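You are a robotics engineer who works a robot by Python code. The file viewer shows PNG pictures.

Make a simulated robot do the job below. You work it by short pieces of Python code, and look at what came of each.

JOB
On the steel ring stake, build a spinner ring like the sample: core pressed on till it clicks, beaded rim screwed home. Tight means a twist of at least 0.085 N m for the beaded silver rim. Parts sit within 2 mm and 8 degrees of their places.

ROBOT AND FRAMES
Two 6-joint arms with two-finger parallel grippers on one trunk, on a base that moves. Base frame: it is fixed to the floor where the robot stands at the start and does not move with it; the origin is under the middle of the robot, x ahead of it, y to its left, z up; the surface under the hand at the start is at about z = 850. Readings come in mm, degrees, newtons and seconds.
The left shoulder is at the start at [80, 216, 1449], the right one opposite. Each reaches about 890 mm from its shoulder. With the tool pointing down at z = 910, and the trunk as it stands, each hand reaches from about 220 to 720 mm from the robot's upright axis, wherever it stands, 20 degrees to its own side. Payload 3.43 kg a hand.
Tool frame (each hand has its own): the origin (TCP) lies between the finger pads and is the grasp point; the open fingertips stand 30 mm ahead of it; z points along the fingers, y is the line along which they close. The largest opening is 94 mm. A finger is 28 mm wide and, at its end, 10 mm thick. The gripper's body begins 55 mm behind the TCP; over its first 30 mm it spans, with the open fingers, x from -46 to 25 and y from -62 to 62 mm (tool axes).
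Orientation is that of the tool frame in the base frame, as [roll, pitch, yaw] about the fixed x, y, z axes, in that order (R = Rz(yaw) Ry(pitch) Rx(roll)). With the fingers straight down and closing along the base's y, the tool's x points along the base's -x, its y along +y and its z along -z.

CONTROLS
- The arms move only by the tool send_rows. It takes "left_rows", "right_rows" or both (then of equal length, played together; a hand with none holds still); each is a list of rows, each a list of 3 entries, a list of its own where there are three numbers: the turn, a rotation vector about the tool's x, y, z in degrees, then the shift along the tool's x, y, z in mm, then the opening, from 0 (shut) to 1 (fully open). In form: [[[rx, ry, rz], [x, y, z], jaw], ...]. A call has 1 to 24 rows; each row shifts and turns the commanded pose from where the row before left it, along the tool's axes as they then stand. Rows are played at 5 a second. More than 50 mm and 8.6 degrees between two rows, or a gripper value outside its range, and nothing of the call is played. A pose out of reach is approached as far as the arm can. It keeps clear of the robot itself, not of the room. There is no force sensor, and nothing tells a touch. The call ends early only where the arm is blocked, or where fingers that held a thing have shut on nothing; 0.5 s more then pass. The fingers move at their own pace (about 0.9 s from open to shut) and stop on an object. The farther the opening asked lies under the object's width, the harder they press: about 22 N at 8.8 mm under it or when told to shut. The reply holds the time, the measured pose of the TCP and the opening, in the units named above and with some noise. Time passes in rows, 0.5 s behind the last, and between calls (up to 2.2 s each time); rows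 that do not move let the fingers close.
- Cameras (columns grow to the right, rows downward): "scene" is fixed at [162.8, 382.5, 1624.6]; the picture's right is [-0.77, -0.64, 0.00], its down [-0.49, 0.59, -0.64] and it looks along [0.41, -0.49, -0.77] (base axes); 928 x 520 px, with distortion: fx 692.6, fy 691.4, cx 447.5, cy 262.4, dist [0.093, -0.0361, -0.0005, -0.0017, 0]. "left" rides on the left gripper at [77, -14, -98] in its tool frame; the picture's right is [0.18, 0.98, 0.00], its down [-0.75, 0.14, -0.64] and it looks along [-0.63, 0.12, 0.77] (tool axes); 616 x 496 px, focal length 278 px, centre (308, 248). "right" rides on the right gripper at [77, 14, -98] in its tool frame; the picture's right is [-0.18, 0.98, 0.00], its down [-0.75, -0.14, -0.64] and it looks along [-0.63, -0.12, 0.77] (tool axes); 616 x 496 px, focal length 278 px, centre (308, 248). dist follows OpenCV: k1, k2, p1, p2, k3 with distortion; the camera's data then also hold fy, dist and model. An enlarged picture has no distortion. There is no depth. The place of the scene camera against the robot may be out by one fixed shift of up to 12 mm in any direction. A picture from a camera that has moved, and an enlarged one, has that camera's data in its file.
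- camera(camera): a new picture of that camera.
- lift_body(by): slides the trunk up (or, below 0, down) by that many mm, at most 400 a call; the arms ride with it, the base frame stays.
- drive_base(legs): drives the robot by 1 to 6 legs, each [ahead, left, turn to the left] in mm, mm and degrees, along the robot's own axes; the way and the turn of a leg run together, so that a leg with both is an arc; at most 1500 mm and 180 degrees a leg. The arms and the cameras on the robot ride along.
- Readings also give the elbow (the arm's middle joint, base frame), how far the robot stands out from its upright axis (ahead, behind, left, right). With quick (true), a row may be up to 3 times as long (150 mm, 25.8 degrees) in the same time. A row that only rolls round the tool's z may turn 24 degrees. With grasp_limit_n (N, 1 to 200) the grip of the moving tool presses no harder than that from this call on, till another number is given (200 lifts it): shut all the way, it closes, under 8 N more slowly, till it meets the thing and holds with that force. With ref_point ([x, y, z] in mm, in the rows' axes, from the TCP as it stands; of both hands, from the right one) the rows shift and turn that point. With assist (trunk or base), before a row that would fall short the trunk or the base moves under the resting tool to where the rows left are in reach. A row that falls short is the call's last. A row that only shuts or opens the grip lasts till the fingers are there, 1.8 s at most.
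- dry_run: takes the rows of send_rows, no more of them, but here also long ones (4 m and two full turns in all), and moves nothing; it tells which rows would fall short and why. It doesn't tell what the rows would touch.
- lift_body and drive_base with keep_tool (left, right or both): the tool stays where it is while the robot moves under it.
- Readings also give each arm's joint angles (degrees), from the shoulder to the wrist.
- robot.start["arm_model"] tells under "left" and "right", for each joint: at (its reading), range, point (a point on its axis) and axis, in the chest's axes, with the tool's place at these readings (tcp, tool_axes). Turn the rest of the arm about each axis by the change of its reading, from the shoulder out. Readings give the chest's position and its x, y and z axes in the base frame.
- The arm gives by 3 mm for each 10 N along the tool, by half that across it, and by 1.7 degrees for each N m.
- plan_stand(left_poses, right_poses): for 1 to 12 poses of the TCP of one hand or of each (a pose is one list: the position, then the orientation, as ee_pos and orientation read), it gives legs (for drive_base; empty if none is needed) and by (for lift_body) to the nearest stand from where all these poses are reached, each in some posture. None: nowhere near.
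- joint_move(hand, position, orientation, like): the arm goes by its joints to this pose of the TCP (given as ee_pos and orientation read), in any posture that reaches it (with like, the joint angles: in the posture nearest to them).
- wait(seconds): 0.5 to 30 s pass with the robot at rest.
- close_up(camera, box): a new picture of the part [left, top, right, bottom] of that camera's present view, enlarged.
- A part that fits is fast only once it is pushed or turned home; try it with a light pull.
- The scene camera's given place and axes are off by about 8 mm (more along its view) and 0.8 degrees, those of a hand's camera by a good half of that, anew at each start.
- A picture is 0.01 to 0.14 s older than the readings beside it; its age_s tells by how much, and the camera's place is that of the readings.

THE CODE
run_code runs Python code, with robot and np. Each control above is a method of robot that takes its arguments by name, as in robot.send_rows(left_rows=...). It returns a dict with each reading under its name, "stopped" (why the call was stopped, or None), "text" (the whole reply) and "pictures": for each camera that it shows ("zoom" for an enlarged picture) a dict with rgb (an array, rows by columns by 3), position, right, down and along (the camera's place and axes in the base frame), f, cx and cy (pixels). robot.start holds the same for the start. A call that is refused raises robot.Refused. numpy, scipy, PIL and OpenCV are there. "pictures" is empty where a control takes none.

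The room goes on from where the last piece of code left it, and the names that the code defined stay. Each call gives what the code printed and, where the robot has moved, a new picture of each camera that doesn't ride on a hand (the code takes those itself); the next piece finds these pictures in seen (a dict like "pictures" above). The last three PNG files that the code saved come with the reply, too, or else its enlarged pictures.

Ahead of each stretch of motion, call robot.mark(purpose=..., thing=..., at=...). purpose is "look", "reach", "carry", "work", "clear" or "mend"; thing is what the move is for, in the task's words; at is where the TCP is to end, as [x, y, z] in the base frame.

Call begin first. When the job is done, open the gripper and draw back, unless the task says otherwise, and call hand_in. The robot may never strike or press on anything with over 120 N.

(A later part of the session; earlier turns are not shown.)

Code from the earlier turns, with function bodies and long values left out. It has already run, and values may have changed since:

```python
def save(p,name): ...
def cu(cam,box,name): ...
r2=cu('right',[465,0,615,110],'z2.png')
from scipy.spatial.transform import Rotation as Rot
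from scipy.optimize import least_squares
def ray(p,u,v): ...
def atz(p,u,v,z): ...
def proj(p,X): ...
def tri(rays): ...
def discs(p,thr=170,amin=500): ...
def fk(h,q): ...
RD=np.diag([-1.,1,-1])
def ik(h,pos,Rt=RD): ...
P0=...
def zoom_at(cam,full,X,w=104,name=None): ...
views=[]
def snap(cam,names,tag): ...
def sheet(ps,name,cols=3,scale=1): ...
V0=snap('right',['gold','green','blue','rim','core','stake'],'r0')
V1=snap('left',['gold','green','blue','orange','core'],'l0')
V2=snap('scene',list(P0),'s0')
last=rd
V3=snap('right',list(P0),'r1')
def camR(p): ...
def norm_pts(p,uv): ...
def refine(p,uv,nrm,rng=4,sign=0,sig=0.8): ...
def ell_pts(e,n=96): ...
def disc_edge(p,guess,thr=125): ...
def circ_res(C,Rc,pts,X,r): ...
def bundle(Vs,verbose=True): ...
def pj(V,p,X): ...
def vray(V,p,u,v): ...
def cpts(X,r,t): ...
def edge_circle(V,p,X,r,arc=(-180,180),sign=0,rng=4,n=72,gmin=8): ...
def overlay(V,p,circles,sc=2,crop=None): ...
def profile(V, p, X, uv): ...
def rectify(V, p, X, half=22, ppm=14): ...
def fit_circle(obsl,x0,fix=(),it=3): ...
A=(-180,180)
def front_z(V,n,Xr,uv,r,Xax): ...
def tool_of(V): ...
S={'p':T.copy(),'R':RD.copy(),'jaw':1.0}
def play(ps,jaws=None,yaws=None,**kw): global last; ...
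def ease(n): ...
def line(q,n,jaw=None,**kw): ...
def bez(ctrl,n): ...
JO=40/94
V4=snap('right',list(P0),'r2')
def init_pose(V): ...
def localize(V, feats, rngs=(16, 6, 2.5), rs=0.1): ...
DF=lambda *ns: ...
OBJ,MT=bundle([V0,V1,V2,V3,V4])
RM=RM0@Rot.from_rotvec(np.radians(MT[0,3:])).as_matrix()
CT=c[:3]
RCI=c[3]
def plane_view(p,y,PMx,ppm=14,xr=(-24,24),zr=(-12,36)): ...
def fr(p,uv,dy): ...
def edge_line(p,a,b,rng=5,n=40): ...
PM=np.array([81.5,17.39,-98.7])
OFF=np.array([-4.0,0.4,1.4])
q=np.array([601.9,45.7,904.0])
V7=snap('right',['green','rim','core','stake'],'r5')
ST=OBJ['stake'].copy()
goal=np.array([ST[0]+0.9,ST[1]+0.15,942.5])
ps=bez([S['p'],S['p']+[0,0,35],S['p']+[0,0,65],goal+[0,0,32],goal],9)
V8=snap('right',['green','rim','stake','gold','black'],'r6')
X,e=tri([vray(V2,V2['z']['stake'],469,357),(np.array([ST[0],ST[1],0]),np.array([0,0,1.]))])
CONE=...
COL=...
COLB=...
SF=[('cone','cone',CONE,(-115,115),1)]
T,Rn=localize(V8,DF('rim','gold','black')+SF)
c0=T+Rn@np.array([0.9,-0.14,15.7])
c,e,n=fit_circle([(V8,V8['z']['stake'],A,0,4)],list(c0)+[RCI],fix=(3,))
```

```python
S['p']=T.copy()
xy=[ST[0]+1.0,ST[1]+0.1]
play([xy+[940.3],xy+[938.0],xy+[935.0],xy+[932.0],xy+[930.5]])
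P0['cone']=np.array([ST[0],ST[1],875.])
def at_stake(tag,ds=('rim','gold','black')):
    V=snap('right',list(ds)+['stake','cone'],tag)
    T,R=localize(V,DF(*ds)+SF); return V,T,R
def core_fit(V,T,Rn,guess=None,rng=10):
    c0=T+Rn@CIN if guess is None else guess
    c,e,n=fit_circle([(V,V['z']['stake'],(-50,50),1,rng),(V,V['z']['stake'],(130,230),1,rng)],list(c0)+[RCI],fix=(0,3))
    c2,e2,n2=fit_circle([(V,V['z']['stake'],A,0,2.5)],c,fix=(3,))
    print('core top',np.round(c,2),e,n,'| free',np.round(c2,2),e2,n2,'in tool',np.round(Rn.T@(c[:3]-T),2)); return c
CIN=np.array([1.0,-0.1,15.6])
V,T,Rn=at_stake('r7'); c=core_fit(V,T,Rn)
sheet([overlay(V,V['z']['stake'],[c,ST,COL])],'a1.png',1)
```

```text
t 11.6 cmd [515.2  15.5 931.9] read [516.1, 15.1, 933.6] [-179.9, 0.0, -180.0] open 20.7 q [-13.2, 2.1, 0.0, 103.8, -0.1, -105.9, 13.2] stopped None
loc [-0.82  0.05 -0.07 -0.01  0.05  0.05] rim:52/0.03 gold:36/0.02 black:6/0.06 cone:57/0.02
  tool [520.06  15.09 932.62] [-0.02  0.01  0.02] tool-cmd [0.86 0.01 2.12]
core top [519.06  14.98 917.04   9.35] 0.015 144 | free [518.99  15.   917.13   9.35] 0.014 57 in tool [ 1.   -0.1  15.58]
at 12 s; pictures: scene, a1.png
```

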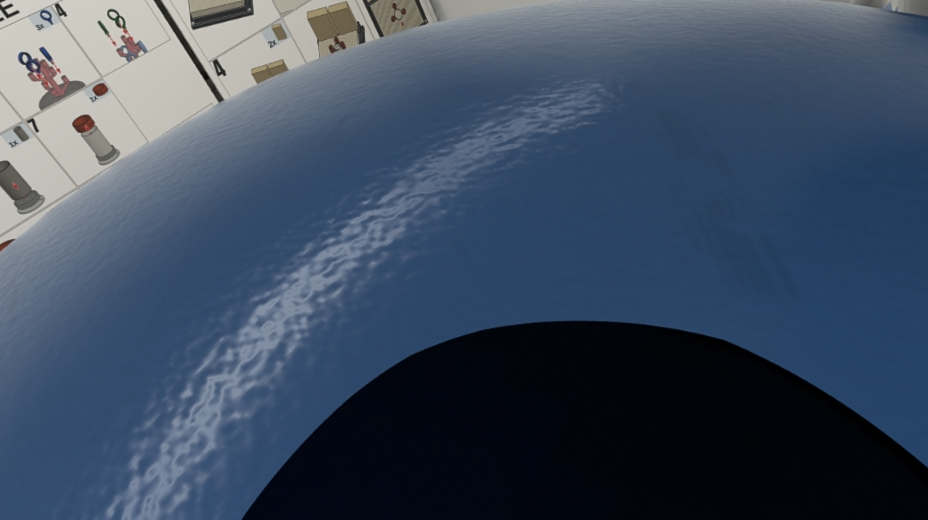

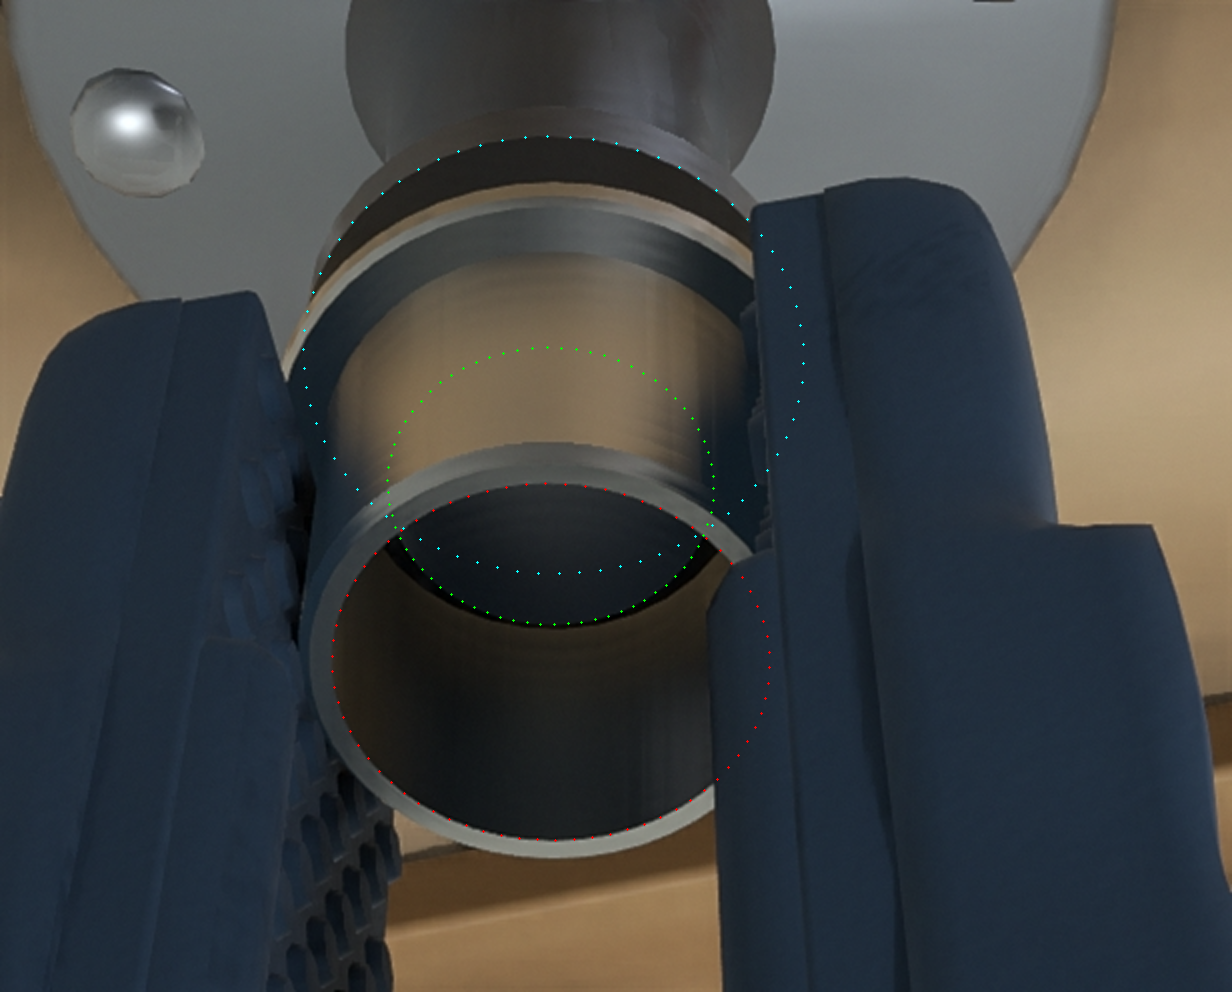

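```python
S['p']=S['p']+[0.97,0,1.2]
q=np.array([ST[0]+1.2,ST[1]+0.1,921.6])
robot.mark(purpose='work',thing='core',at=(np.array([q[0],q[1],927.6])+OFF).tolist())
ps=list(S['p']+(q-S['p'])*np.c_[[1,1,1,1,1,1],[1,1,1,1,1,1],[.15,.4,.65,.87,1,1]])
play(ps)
V,T,Rn=at_stake('r8'); c=core_fit(V,T,Rn)
sheet([overlay(V,V['z']['stake'],[c,ST,COL])],'a2.png',1)
```

```text
t 12.9 cmd [515.4  15.5 923. ] read [516.1, 14.8, 929.1] [-179.9, 0.0, -180.0] open 20.7 q [-13.2, 2.0, 0.0, 102.9, -0.1, -105.0, 13.2] stopped None
loc [-0.19  1.77  0.66 -0.01 -0.03  0.  ] rim:54/0.03 gold:15/0.04 black:0/0.00 cone:53/0.02
  tool [519.12  15.06 928.01] [-0.    0.11  0.03] tool-cmd [-0.28 -0.03  6.41]
core top [518.09  14.94 912.44   9.35] 0.013 133 | free [518.15  14.92 912.35   9.35] 0.013 55 in tool [ 1.   -0.12 15.57]
at 13 s; pictures: scene, a2.png
```

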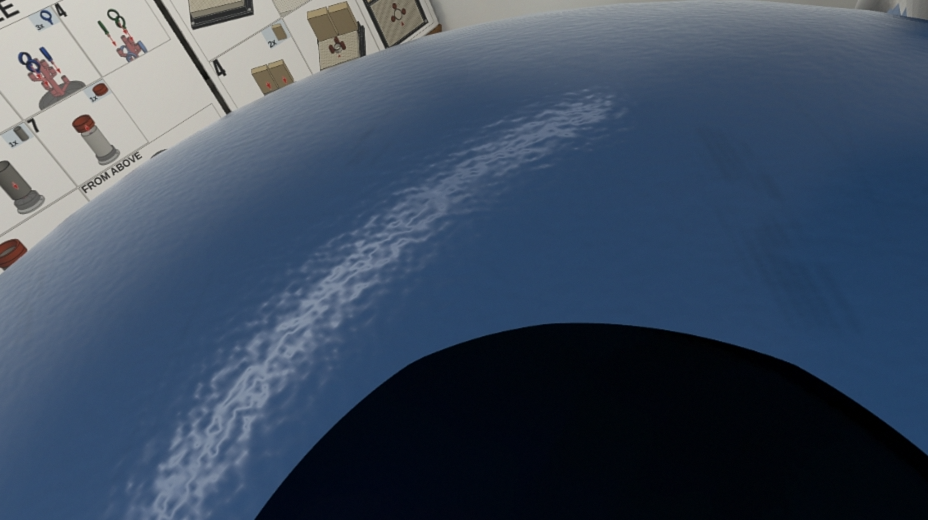

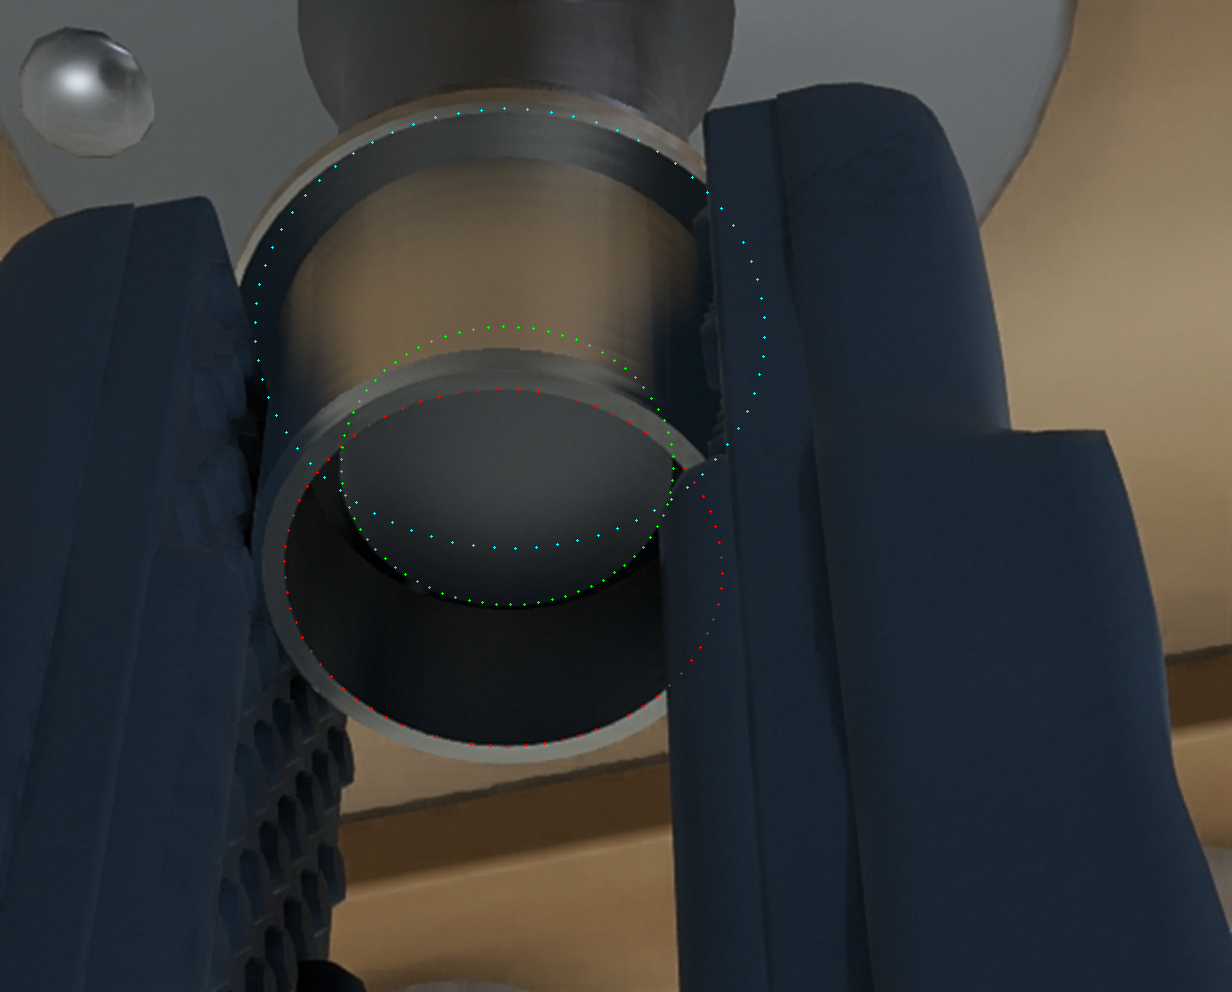

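```python
q=S['p'].copy(); q[2]=930.2
ps=list(S['p']+(q-S['p'])*np.array([.35,.75,1,1])[:,None])
play(ps)
V,T,Rn=at_stake('r9'); c=core_fit(V,T,Rn)
print(last['chest position'],last['chest axes'])
sheet([overlay(V,V['z']['stake'],[c,ST,COL])],'a3.png',1)
```

```text
t 14.2 cmd [515.4  15.5 931.6] read [516.5, 14.6, 933.3] [-179.9, 0.0, -180.0] open 20.7 q [-13.1, 2.0, 0.0, 103.7, -0.1, -105.7, 13.1] stopped None
loc [-1.13  1.26 -0.03  0.05  0.02  0.09] rim:56/0.03 gold:31/0.04 black:0/0.19 cone:55/0.02
  tool [519.83  14.4  931.12] [-0.02 -0.04  0.01] tool-cmd [ 0.43 -0.69  0.92]
core top [518.84  14.3  915.56   9.35] 0.013 144 | free [518.88  14.28 915.51   9.35] 0.013 57 in tool [ 1.   -0.09 15.55]
[80.0, 147.4, 1448.1] [[1.0, 0.0002, -0.0004], [-0.0002, 1.0, 0.0], [0.0004, 0.0, 1.0]]
at 14 s; pictures: scene, a3.png
```

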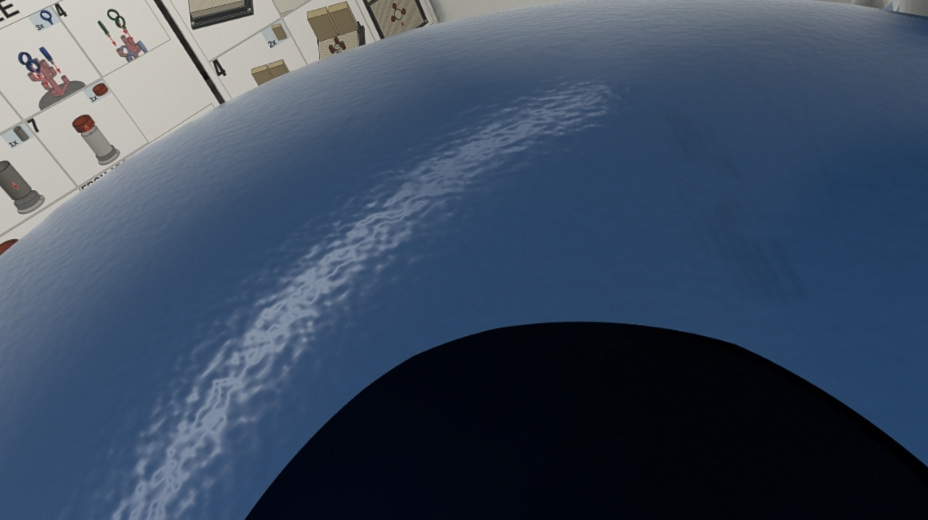

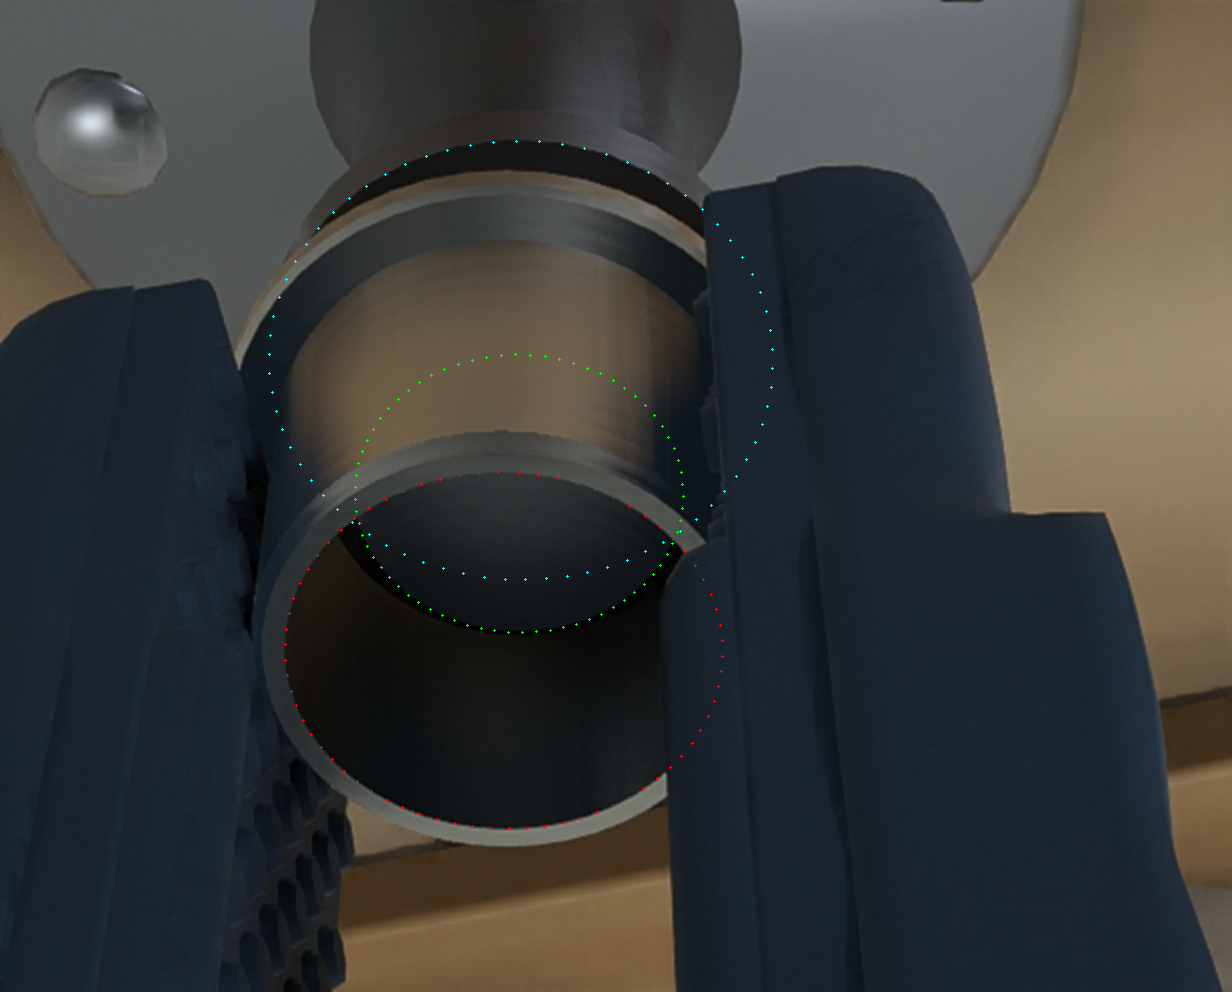

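```python
S['p']=S['p']+[0.1,-0.3,0.8]
xy=[ST[0]+1.0,ST[1]+0.1]
robot.mark(purpose='work',thing='core',at=(np.array(xy+[927.6])+OFF).tolist())
play([xy+[z] for z in (934,939,941,939,934,930,927,925.5)])
def chk(tag):
    global V,T,Rn,c
    V=snap('right',['rim','gold','stake','cone'],tag)
    T,Rn=localize(V,DF('rim','gold')+SF)
    c0=np.r_[ST[:2],912.4]
    c,e,n=fit_circle([(V,V['z']['stake'],(-50,50),1,12),(V,V['z']['stake'],(130,230),1,12)],list(c0)+[RCI],fix=(0,3))
    c2,e2,n2=fit_circle([(V,V['z']['stake'],A,0,2.5)],c,fix=(3,))
    print('core top (on axis)',np.round(c,2),e,n,'| free',np.round(c2,2),e2,n2,'in tool',np.round(Rn.T@(c[:3]-T),2))
    return V['z']['stake']
a=chk('p1')
play([xy+[z] for z in (923.5,921.5)]); b=chk('p2')
play([xy+[z] for z in (919,916.5)]); d=chk('p3')
sheet([a,b,d],'a4.png',3)
```

```text
t 15.9 cmd [515.2  15.5 926.9] read [515.4, 15.6, 929.6] [-179.9, 0.1, -180.0] open 20.7 q [-13.3, 1.8, 0.0, 103.3, -0.1, -105.0, 13.3] stopped None
loc [ 0.22 -0.2  -1.16  0.05 -0.01  0.09] rim:53/0.02 gold:15/0.04 cone:52/0.02
  tool [519.06  15.1  928.  ] [-0.03  0.03  0.  ] tool-cmd [-0.14  0.02  2.5 ]
core top (on axis) [518.2   14.95 912.25   9.35] 0.016 141 | free [518.13  14.97 912.35   9.35] 0.014 57 in tool [ 0.85 -0.14 15.75]
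t 16.6 cmd [515.2  15.5 922.9] read [515.3, 15.6, 929.6] [-179.9, 0.2, 179.9] open 20.7 q [-13.2, 1.9, 0.0, 103.0, -0.1, -104.8, 13.1] stopped None
loc [-0.74 -0.37  0.18  0.07  0.   -0.02] rim:54/0.04 gold:17/0.04 cone:52/0.02
  tool [519.01  15.08 927.89] [-0.02 -0.15  0.02] tool-cmd [-0.19 -0.    6.39]
core top (on axis) [518.2   14.96 912.2    9.35] 0.015 140 | free [518.13  14.96 912.31   9.35] 0.012 56 in tool [ 0.85 -0.12 15.68]
t 17.2 cmd [515.2  15.5 917.9] read [515.2, 15.6, 928.1] [-179.9, 0.3, 179.9] open 20.5 q [-13.1, 2.0, 0.0, 102.6, -0.1, -104.5, 13.1] stopped None
loc [ 0.1   1.27 -0.04 -0.    0.01  0.03] rim:54/0.03 gold:13/0.04 cone:51/0.02
  tool [519.14  15.1  926.74] [-0.02 -0.2   0.01] tool-cmd [-0.06  0.01 10.24]
core top (on axis) [518.2   14.96 912.25   9.35] 0.013 141 | free [518.2   14.95 912.26   9.35] 0.012 56 in tool [ 0.99 -0.13 14.48]
at 17 s; pictures: scene, a4.png
```

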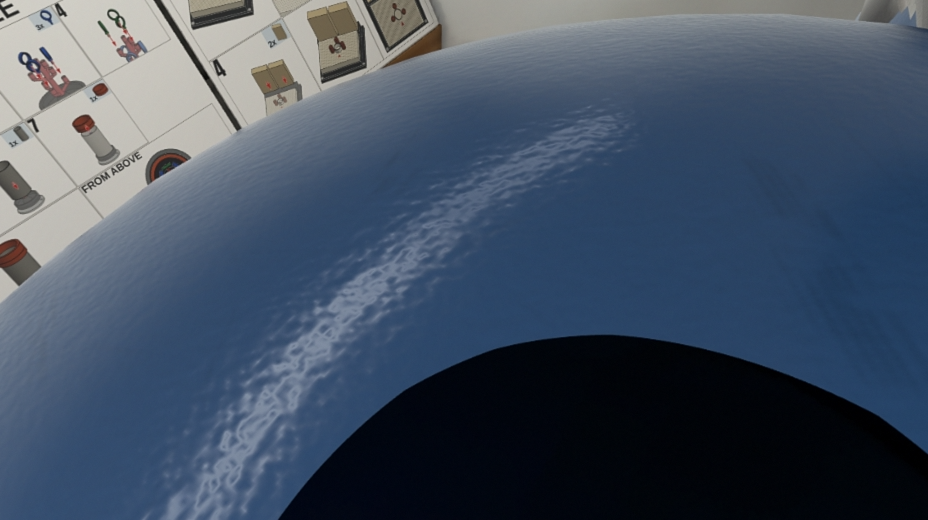

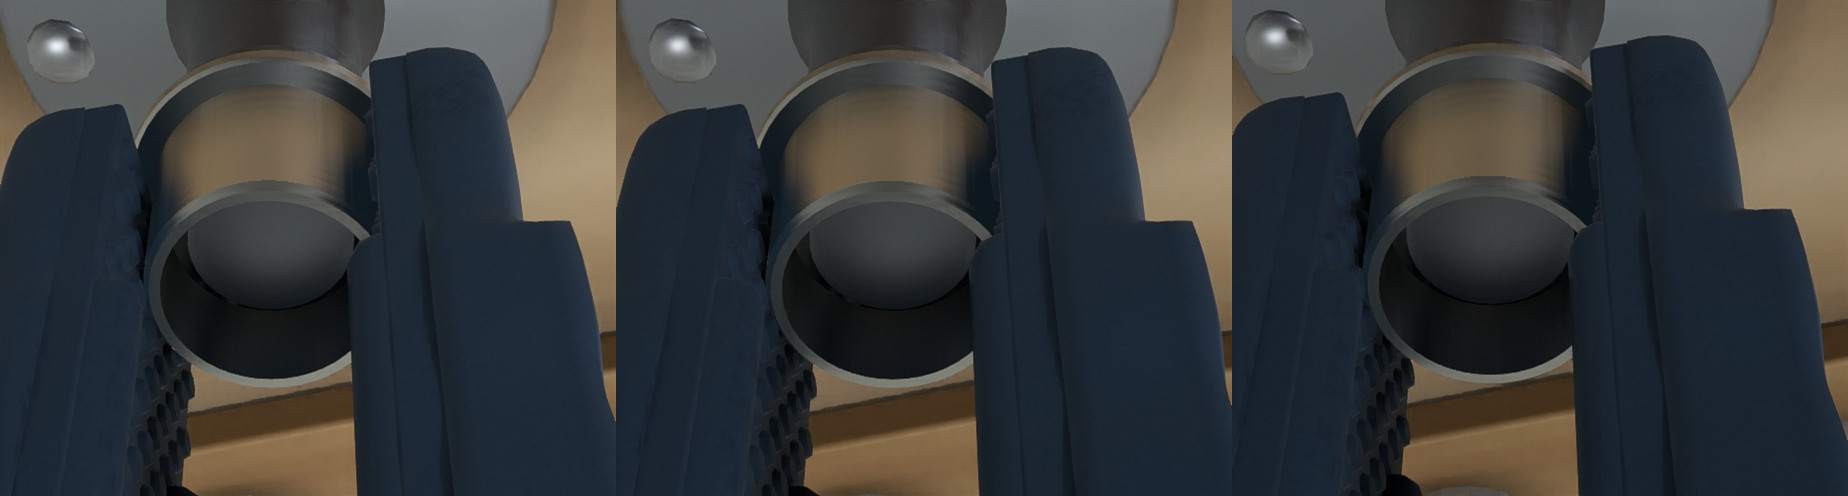

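```python
play([xy+[z] for z in (920,923.5,925.2)],grasp_limit_n=2)
a=chk('p4')
sheet([a],'a5.png',1)
```

```text
t 18.1 cmd [515.2  15.5 926.6] read [515.2, 15.6, 928.1] [-179.9, 0.2, -180.0] open 21.0 q [-13.2, 1.8, 0.0, 103.1, -0.1, -104.7, 13.2] stopped None
loc [ 0.07  1.28 -0.01 -0.01  0.    0.04] rim:54/0.03 gold:10/0.06 cone:51/0.02
  tool [519.18  15.04 926.75] [ 0.02 -0.12  0.05] tool-cmd [-0.02 -0.04  1.55]
core top (on axis) [518.2   14.93 912.28   9.35] 0.012 141 | free [518.22  14.92 912.25   9.35] 0.012 56 in tool [ 1.01 -0.11 14.47]
at 18 s; pictures: scene, a5.png
```

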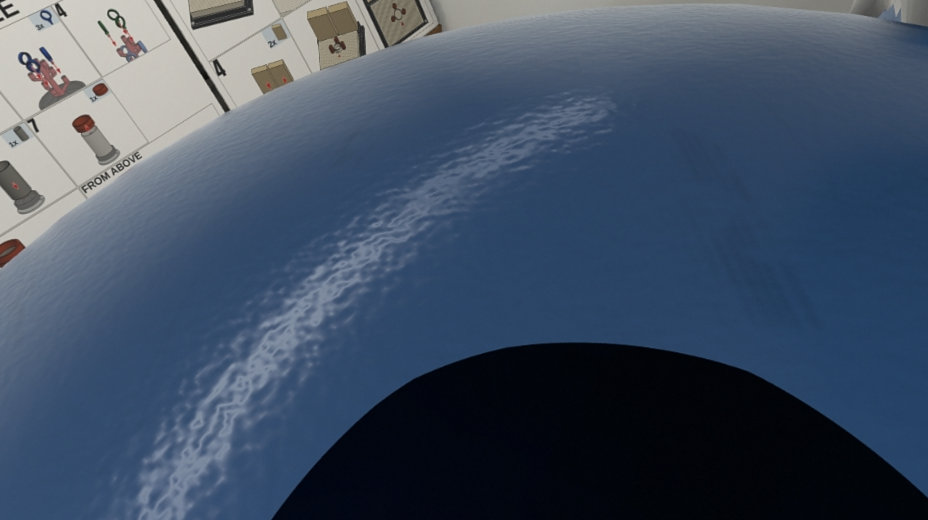

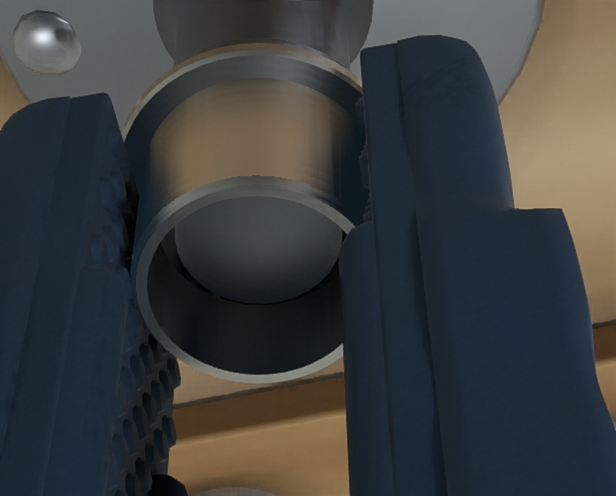

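```python
play([xy+[z] for z in (926.4,927.5,928.7,929.7)])
a=chk('p5')
sheet([a],'a6.png',1)
```

```text
t 19.1 cmd [515.2  15.5 931.1] read [515.4, 14.8, 929.7] [-180.0, 0.2, -180.0] open 21.4 q [-13.2, 1.6, 0.0, 103.6, -0.1, -105.0, 13.1] stopped None
loc [ 0.16 -0.07  0.95  0.07 -0.06  0.04] rim:56/0.03 gold:17/0.04 cone:52/0.01
  tool [518.9   15.05 928.02] [ 0.05 -0.14  0.06] tool-cmd [-0.3  -0.03 -1.68]
core top (on axis) [518.2   14.95 912.27   9.35] 0.012 142 | free [518.2   14.94 912.27   9.35] 0.013 57 in tool [ 0.74 -0.11 15.75]
at 19 s; pictures: scene, a6.png
```

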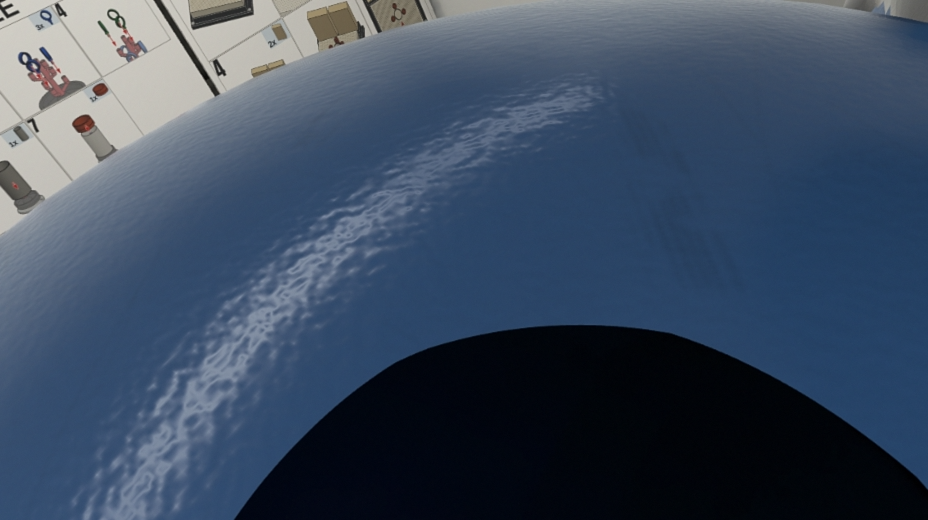

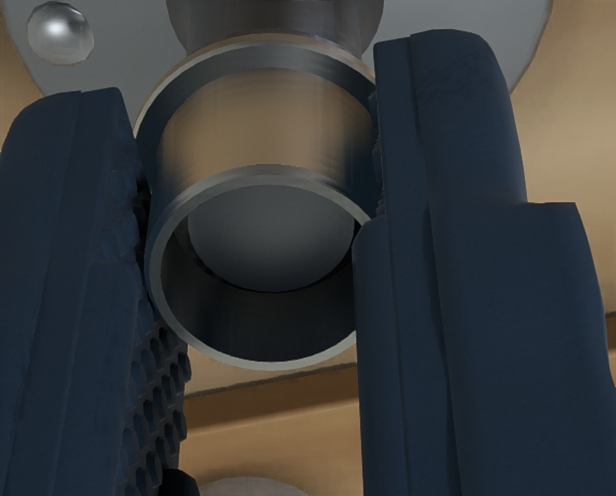

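```python
CS=np.array([518.2,14.95,912.27,RCI])
ZG=899.7
def go_pick(n,thing,first_open=True):
    g=np.r_[OBJ[n][:2],ZG+3.0]
    robot.mark(purpose='reach',thing=thing,at=(np.r_[g[:2],ZG]+OFF).tolist())
    p=S['p']; top=np.r_[p[:2],975.]
    ps=bez([p,np.r_[p[:2],960.],top,top,np.r_[g[:2],965.],np.r_[g[:2],935.],g],12)
    for q in ps:   # tips must clear the core
        if 3<np.hypot(*(q[:2]-p[:2]))<32: assert q[2]-31.4>915,q
    play(list(ps)+[g],jaws=[JO]*13)
def at_pick(n,ds):
    global V,T,Rn
    V=snap('right',ds,n); T,Rn=localize(V,DF(*ds)); print('part in tool',np.round(Rn.T@(np.r_[OBJ[n][:2],870.6]-T),2))
    sheet([V['full'],V['z'][n]],f'b{len(views)}.png',2)
robot.mark(purpose='clear',thing='core',at=(S['p']+OFF).tolist())
play([S['p']],jaws=[JO],grasp_limit_n=10)
go_pick('orange','orange ring')
at_pick('orange',['orange','green','black','gold','rim'])
```

```text
t 20.1 cmd [515.2  15.5 931.1] read [514.5, 14.6, 931.1] [-180.0, 0.3, 179.9] open 40.0 q [-13.0, 1.7, 0.0, 103.8, -0.1, -105.2, 13.0] stopped None
t 22.9 cmd [700.8   0.  904.1] read [701.7, -0.4, 902.2] [-180.0, 0.1, -180.0] open 40.0 q [-7.1, 33.7, 0.0, 52.1, 0.0, -85.7, 7.0] stopped None
loc [-0.64  0.31 -0.32 -0.02 -0.07 -0.01] orange:70/0.04 green:72/0.04 black:72/0.03 gold:72/0.03
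  tool [706.32  -0.77 900.39] [ 0.07 -0.1   0.03] tool-cmd [ 1.47 -0.4  -2.31]
part in tool [ 1.52  0.36 29.79]
at 23 s; pictures: scene, b19.png
```

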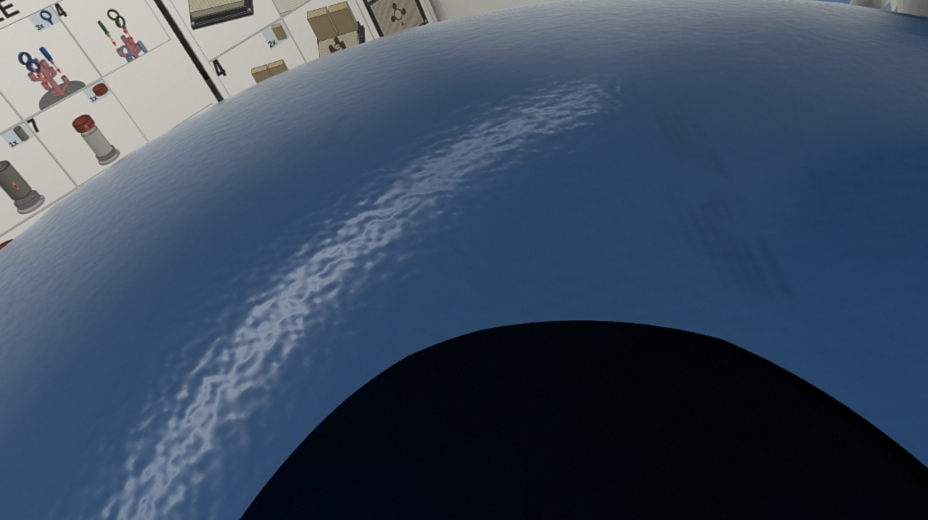

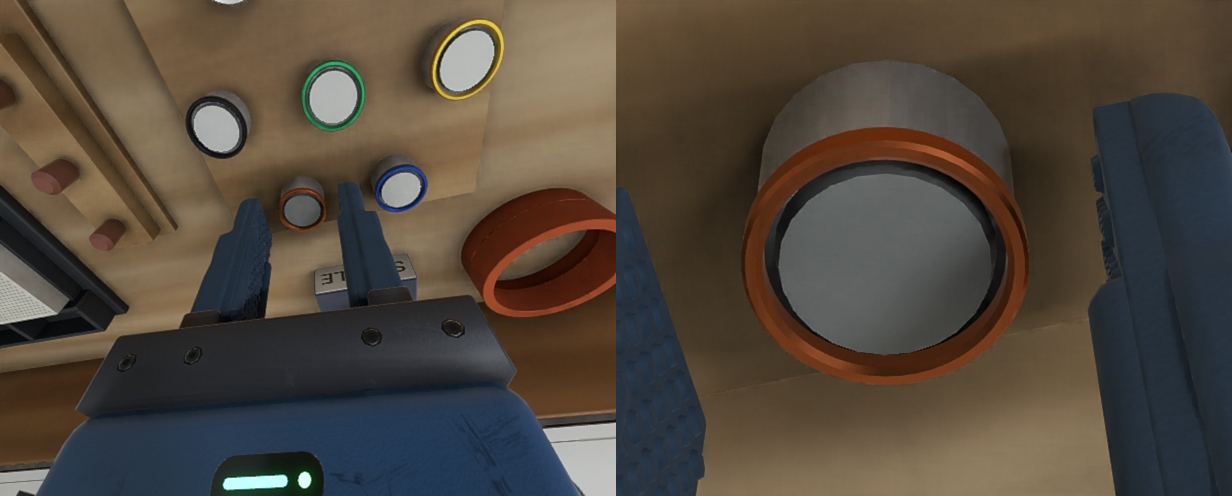

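```python
Vo=V;o=OBJ['orange']
rb=fit_circle([(Vo,Vo['z']['orange'],(-80,80),0,5),(V3,V3['z']['orange'],(-80,80),0,3),(V1,V1['z']['orange'],(-80,80),0,3),(V2,V2['z']['orange'],(-80,80),0,3)],[o[0],o[1],869.4,13.2]);print('outer bottom',rb)
rt=fit_circle([(Vo,Vo['z']['orange'],(100,260),0,5),(V3,V3['z']['orange'],(100,260),0,3),(V2,V2['z']['orange'],(100,260),0,3)],[o[0],o[1],871.8,13.2],fix=(0,1));print('outer top',rt)
ri=fit_circle([(Vo,Vo['z']['orange'],(-70,70),0,5),(V3,V3['z']['orange'],(-70,70),0,2.5)],[o[0],o[1],871.5,11.2],fix=(0,1));print('inner top',ri)
Vv,pv=rectify(Vo,Vo['z']['orange'],o[:3],16,34)
sheet([np.clip(overlay(Vv,pv,[rb[0],rt[0],ri[0]],1)*1.6,0,255)],'c1.png',1)
tgt=np.r_[o[:2],ZG]; S['p']=S['p']+0.7*(T-S['p'])
play([tgt,tgt],jaws=[JO,0],grasp_limit_n=10)
at_pick('orange',['orange','green','black','gold'])
```

```text
outer bottom (array([704.88289391,  -0.39417122, 869.29807067,  13.09203117]), 0.03, 285)
outer top (array([704.84500754,  -0.37618025, 871.71691048,  13.18939417]), 0.029, 213)
inner top (array([704.84500754,  -0.37618025, 871.48983591,  11.11572239]), 0.047, 141)
t 24.6 cmd [700.8   0.  901.1] read [699.9, 0.1, 901.3] [180.0, -0.1, -179.9] open 25.7 q [-7.1, 33.4, 0.0, 52.4, 0.0, -85.8, 7.1] stopped None
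loc [-0.38  0.48 -1.87 -0.01 -0.    0.05] orange:70/0.05 green:72/0.03 black:72/0.02 gold:72/0.03
  tool [704.76  -0.44 899.42] [ 0.05 -0.08  0.02] tool-cmd [-0.08 -0.07 -0.28]
part in tool [-0.04  0.04 28.82]
at 25 s; pictures: scene, c1.png, b20.png
```

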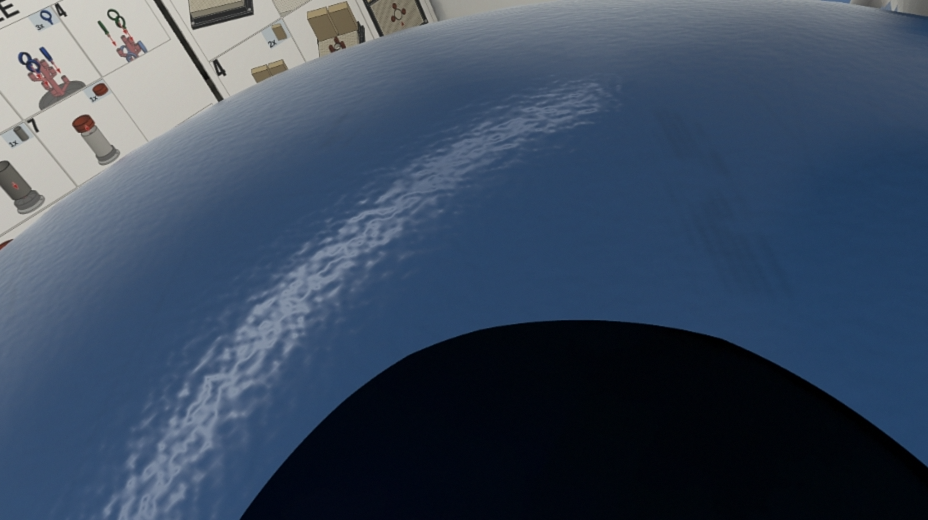

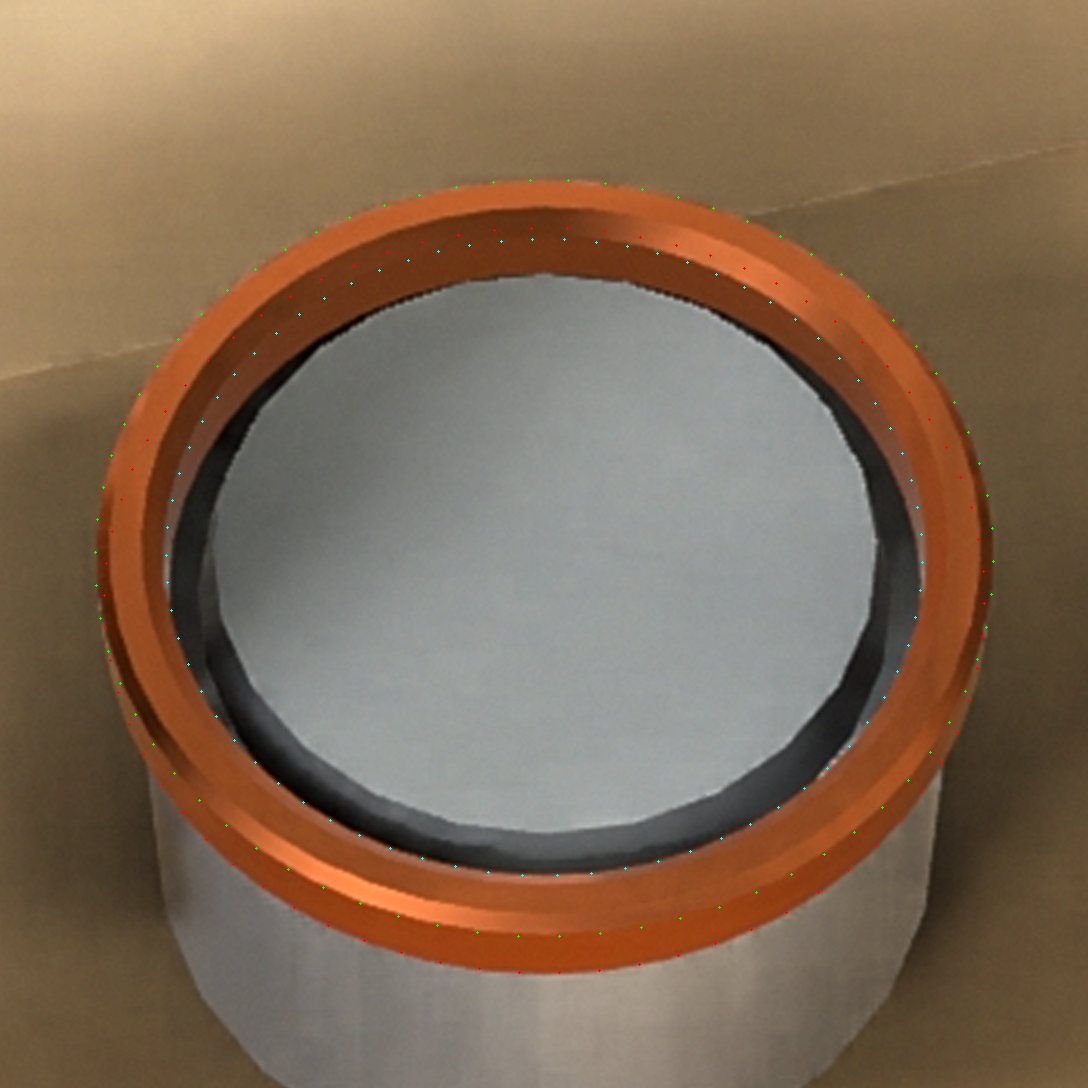

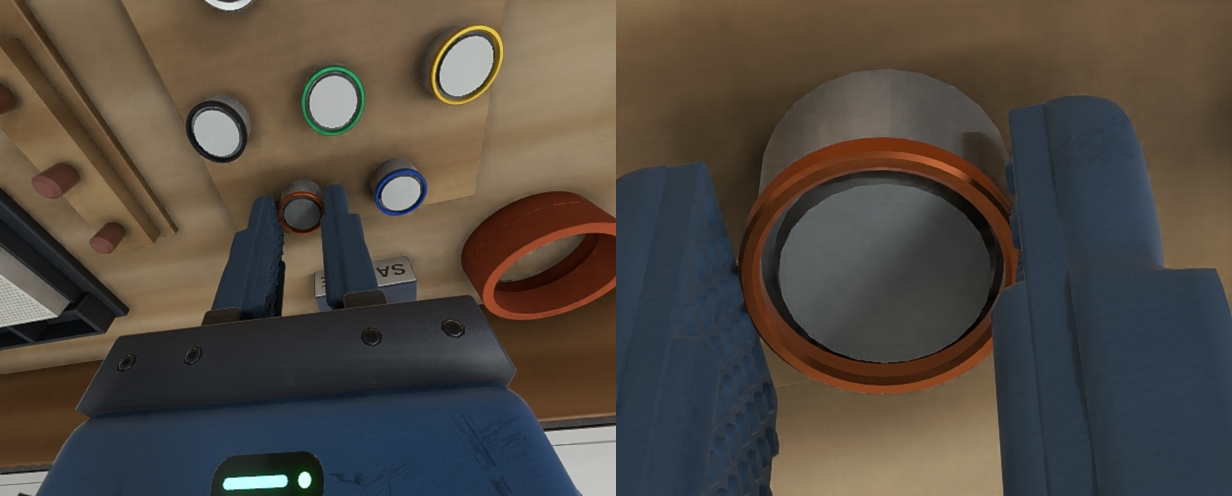

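```python
RING=[(13.12,-1.28,(-65,65)),(13.18,1.12,(135,235)),(11.12,0.9,(-65,65)),(11.12,-0.9,(135,235))]
def held_fit(V,p,x0,model=RING,rngs=(8,4,2.5)):
    # pose of the held ring in the tool frame: centre and tilt about the closing axis
    x=np.r_[x0,0.]
    def view(x):
        Ro=Rot.from_rotvec([0,np.radians(x[3]),0]).as_matrix()@RD.T
        return {'C':Ro.T@(PM-x[:3]),'R':Ro.T@RM}
    for rg in rngs:
        W=view(x);E=[(np.array([0,0,dz]),r,edge_circle(W,p,np.array([0,0,dz]),r,arc,0,rg,40,4)) for r,dz,arc in model]
        def f(x):
            W=view(x);r=np.concatenate([circ_res(W['C'],W['R'],e,X,rr) for X,rr,e in E])
            return np.r_[np.sign(r)*np.sqrt(np.log1p((r/(0.03*rg))**2))*.6,(x[:3]-x0)/0.3,x[3]/4]
        x=least_squares(f,x).x
    W=view(x);print('held',np.round(x,2),[(len(e),round(float(np.median(abs(circ_res(W['C'],W['R'],e,X,rr)))),2)) for X,rr,e in E if len(e)])
    return x,overlay(W,p,[[0,0,dz,r] for r,dz,_ in model])
H0,_=held_fit(V,V['z']['orange'],Rn.T@(np.r_[o[:2],870.6]-T),RING[:3])
BI=np.array([1.03,-0.28,-1.62])
def go_stake(thing,H,zend,half=1.6):
    S['p']=S['p']-BI; p=S['p']
    g=np.array([CS[0]+H[0]+0.3,CS[1]-H[1],CS[2]+4.5+H[2]+half])
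    robot.mark(purpose='carry',thing=thing,at=(np.r_[g[:2],zend]+OFF).tolist())
    n=11 if np.hypot(*(g-p)[:2])>120 else 9
    ps=bez([p,p+[0,0,40],np.r_[p[:2],975.],np.r_[g[:2],975.],g],n)
    play(list(ps)+[g])
def over_core(H,model=RING,ds=('rim','gold'),half=1.6):
    global V,T,Rn
    V=snap('right',list(ds)+['stake','cone'],'oc'); T,Rn=localize(V,DF(*ds)+SF)
    h,im=held_fit(V,V['z']['stake'],H[:3],model); w=T+Rn@h[:3]
    print('ring bottom - core top',np.round(w-[0,0,half]-CS[:3],2))
    sheet([np.clip(1.3*im,0,255),np.clip(1.3*overlay(V,V['z']['stake'],[CS,[CS[0],CS[1],895.4,13.06]]),0,255)],f'd{len(views)}.png',2,0.8); return h
go_stake('orange ring',H0,928.5)
H=over_core(H0)
```

```text
held [ 0.08 -0.23 29.22  3.29] [(37, 0.03), (29, 0.07), (39, 0.02)]
t 27.2 cmd [514.6  15.6 949. ] read [514.2, 15.8, 948.8] [180.0, -0.1, -179.9] open 25.7 q [-13.3, 2.2, 0.0, 106.4, 0.0, -108.6, 13.3] stopped None
loc [-0.01  0.52 -0.18 -0.02  0.03  0.05] rim:72/0.03 gold:54/0.03 cone:67/0.02
  tool [517.93  15.44 947.65] [0.06 0.04 0.04] tool-cmd [-0.65  0.26  0.05]
held [-0.09 -0.2  28.73 -0.68] [(38, 0.03), (40, 0.04), (38, 0.02), (40, 0.03)]
ring bottom - core top [-0.2   0.32  5.05]
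at 27 s; pictures: scene, d21.png
```

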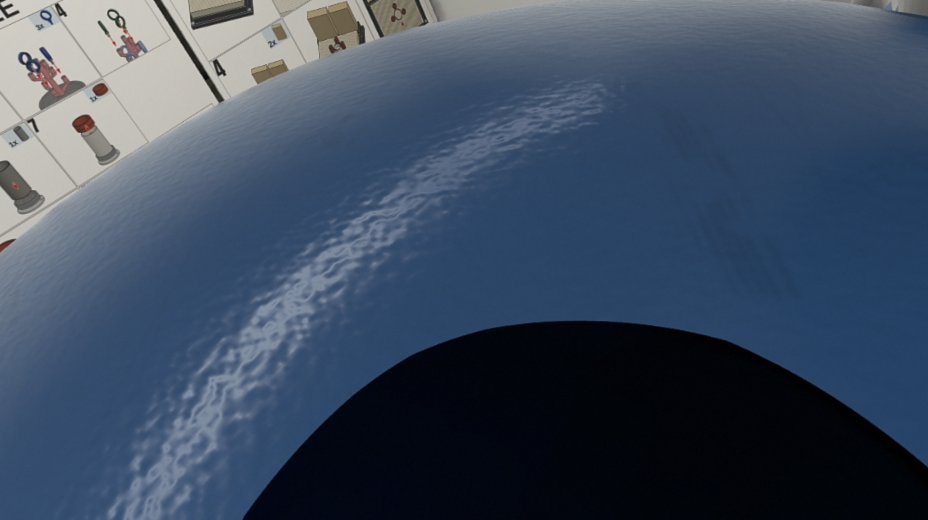

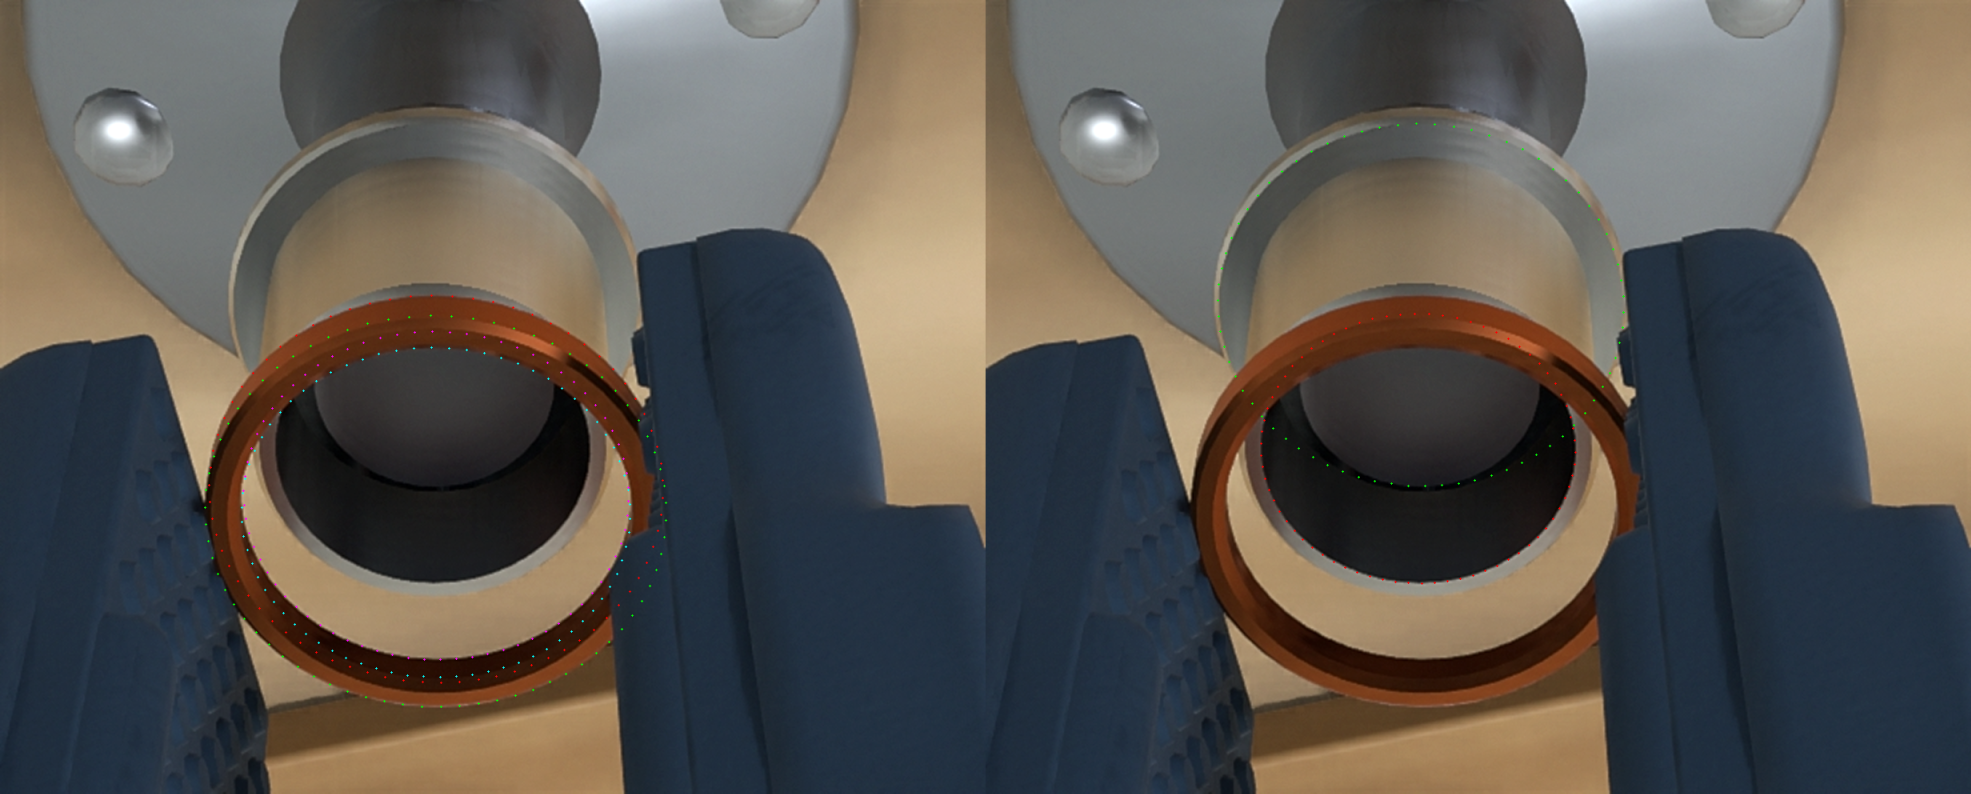

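```python
def thread(H,half=1.6):
    global xy
    S['p']=S['p']+np.array([0.5,0.7,0.5])*(T-S['p'])
    xy=[CS[0]+H[0],CS[1]-H[1]]; z0=CS[2]+H[2]+half
    play([xy+[z0+d] for d in (3.0,0.8,-1.4,-3.5)])
thread(H); H2=over_core(H,RING[:3])
```

```text
t 28.5 cmd [514.1  15.5 940.5] read [514.8, 13.6, 940.5] [180.0, -0.1, -179.9] open 25.7 q [-13.1, 2.0, 0.0, 104.9, 0.1, -107.0, 13.0] stopped None
loc [-0.4   0.44 -0.14  0.01  0.02 -0.02] rim:72/0.03 gold:37/0.03 cone:57/0.02
  tool [518.72  14.62 938.46] [0.1  0.04 0.04] tool-cmd [ 0.61 -0.53 -0.64]
held [ 0.05 -0.17 28.54  0.67] [(38, 0.03), (39, 0.03), (32, 0.04)]
ring bottom - core top [ 0.45 -0.45 -3.95]
at 28 s; pictures: scene, d22.png
```

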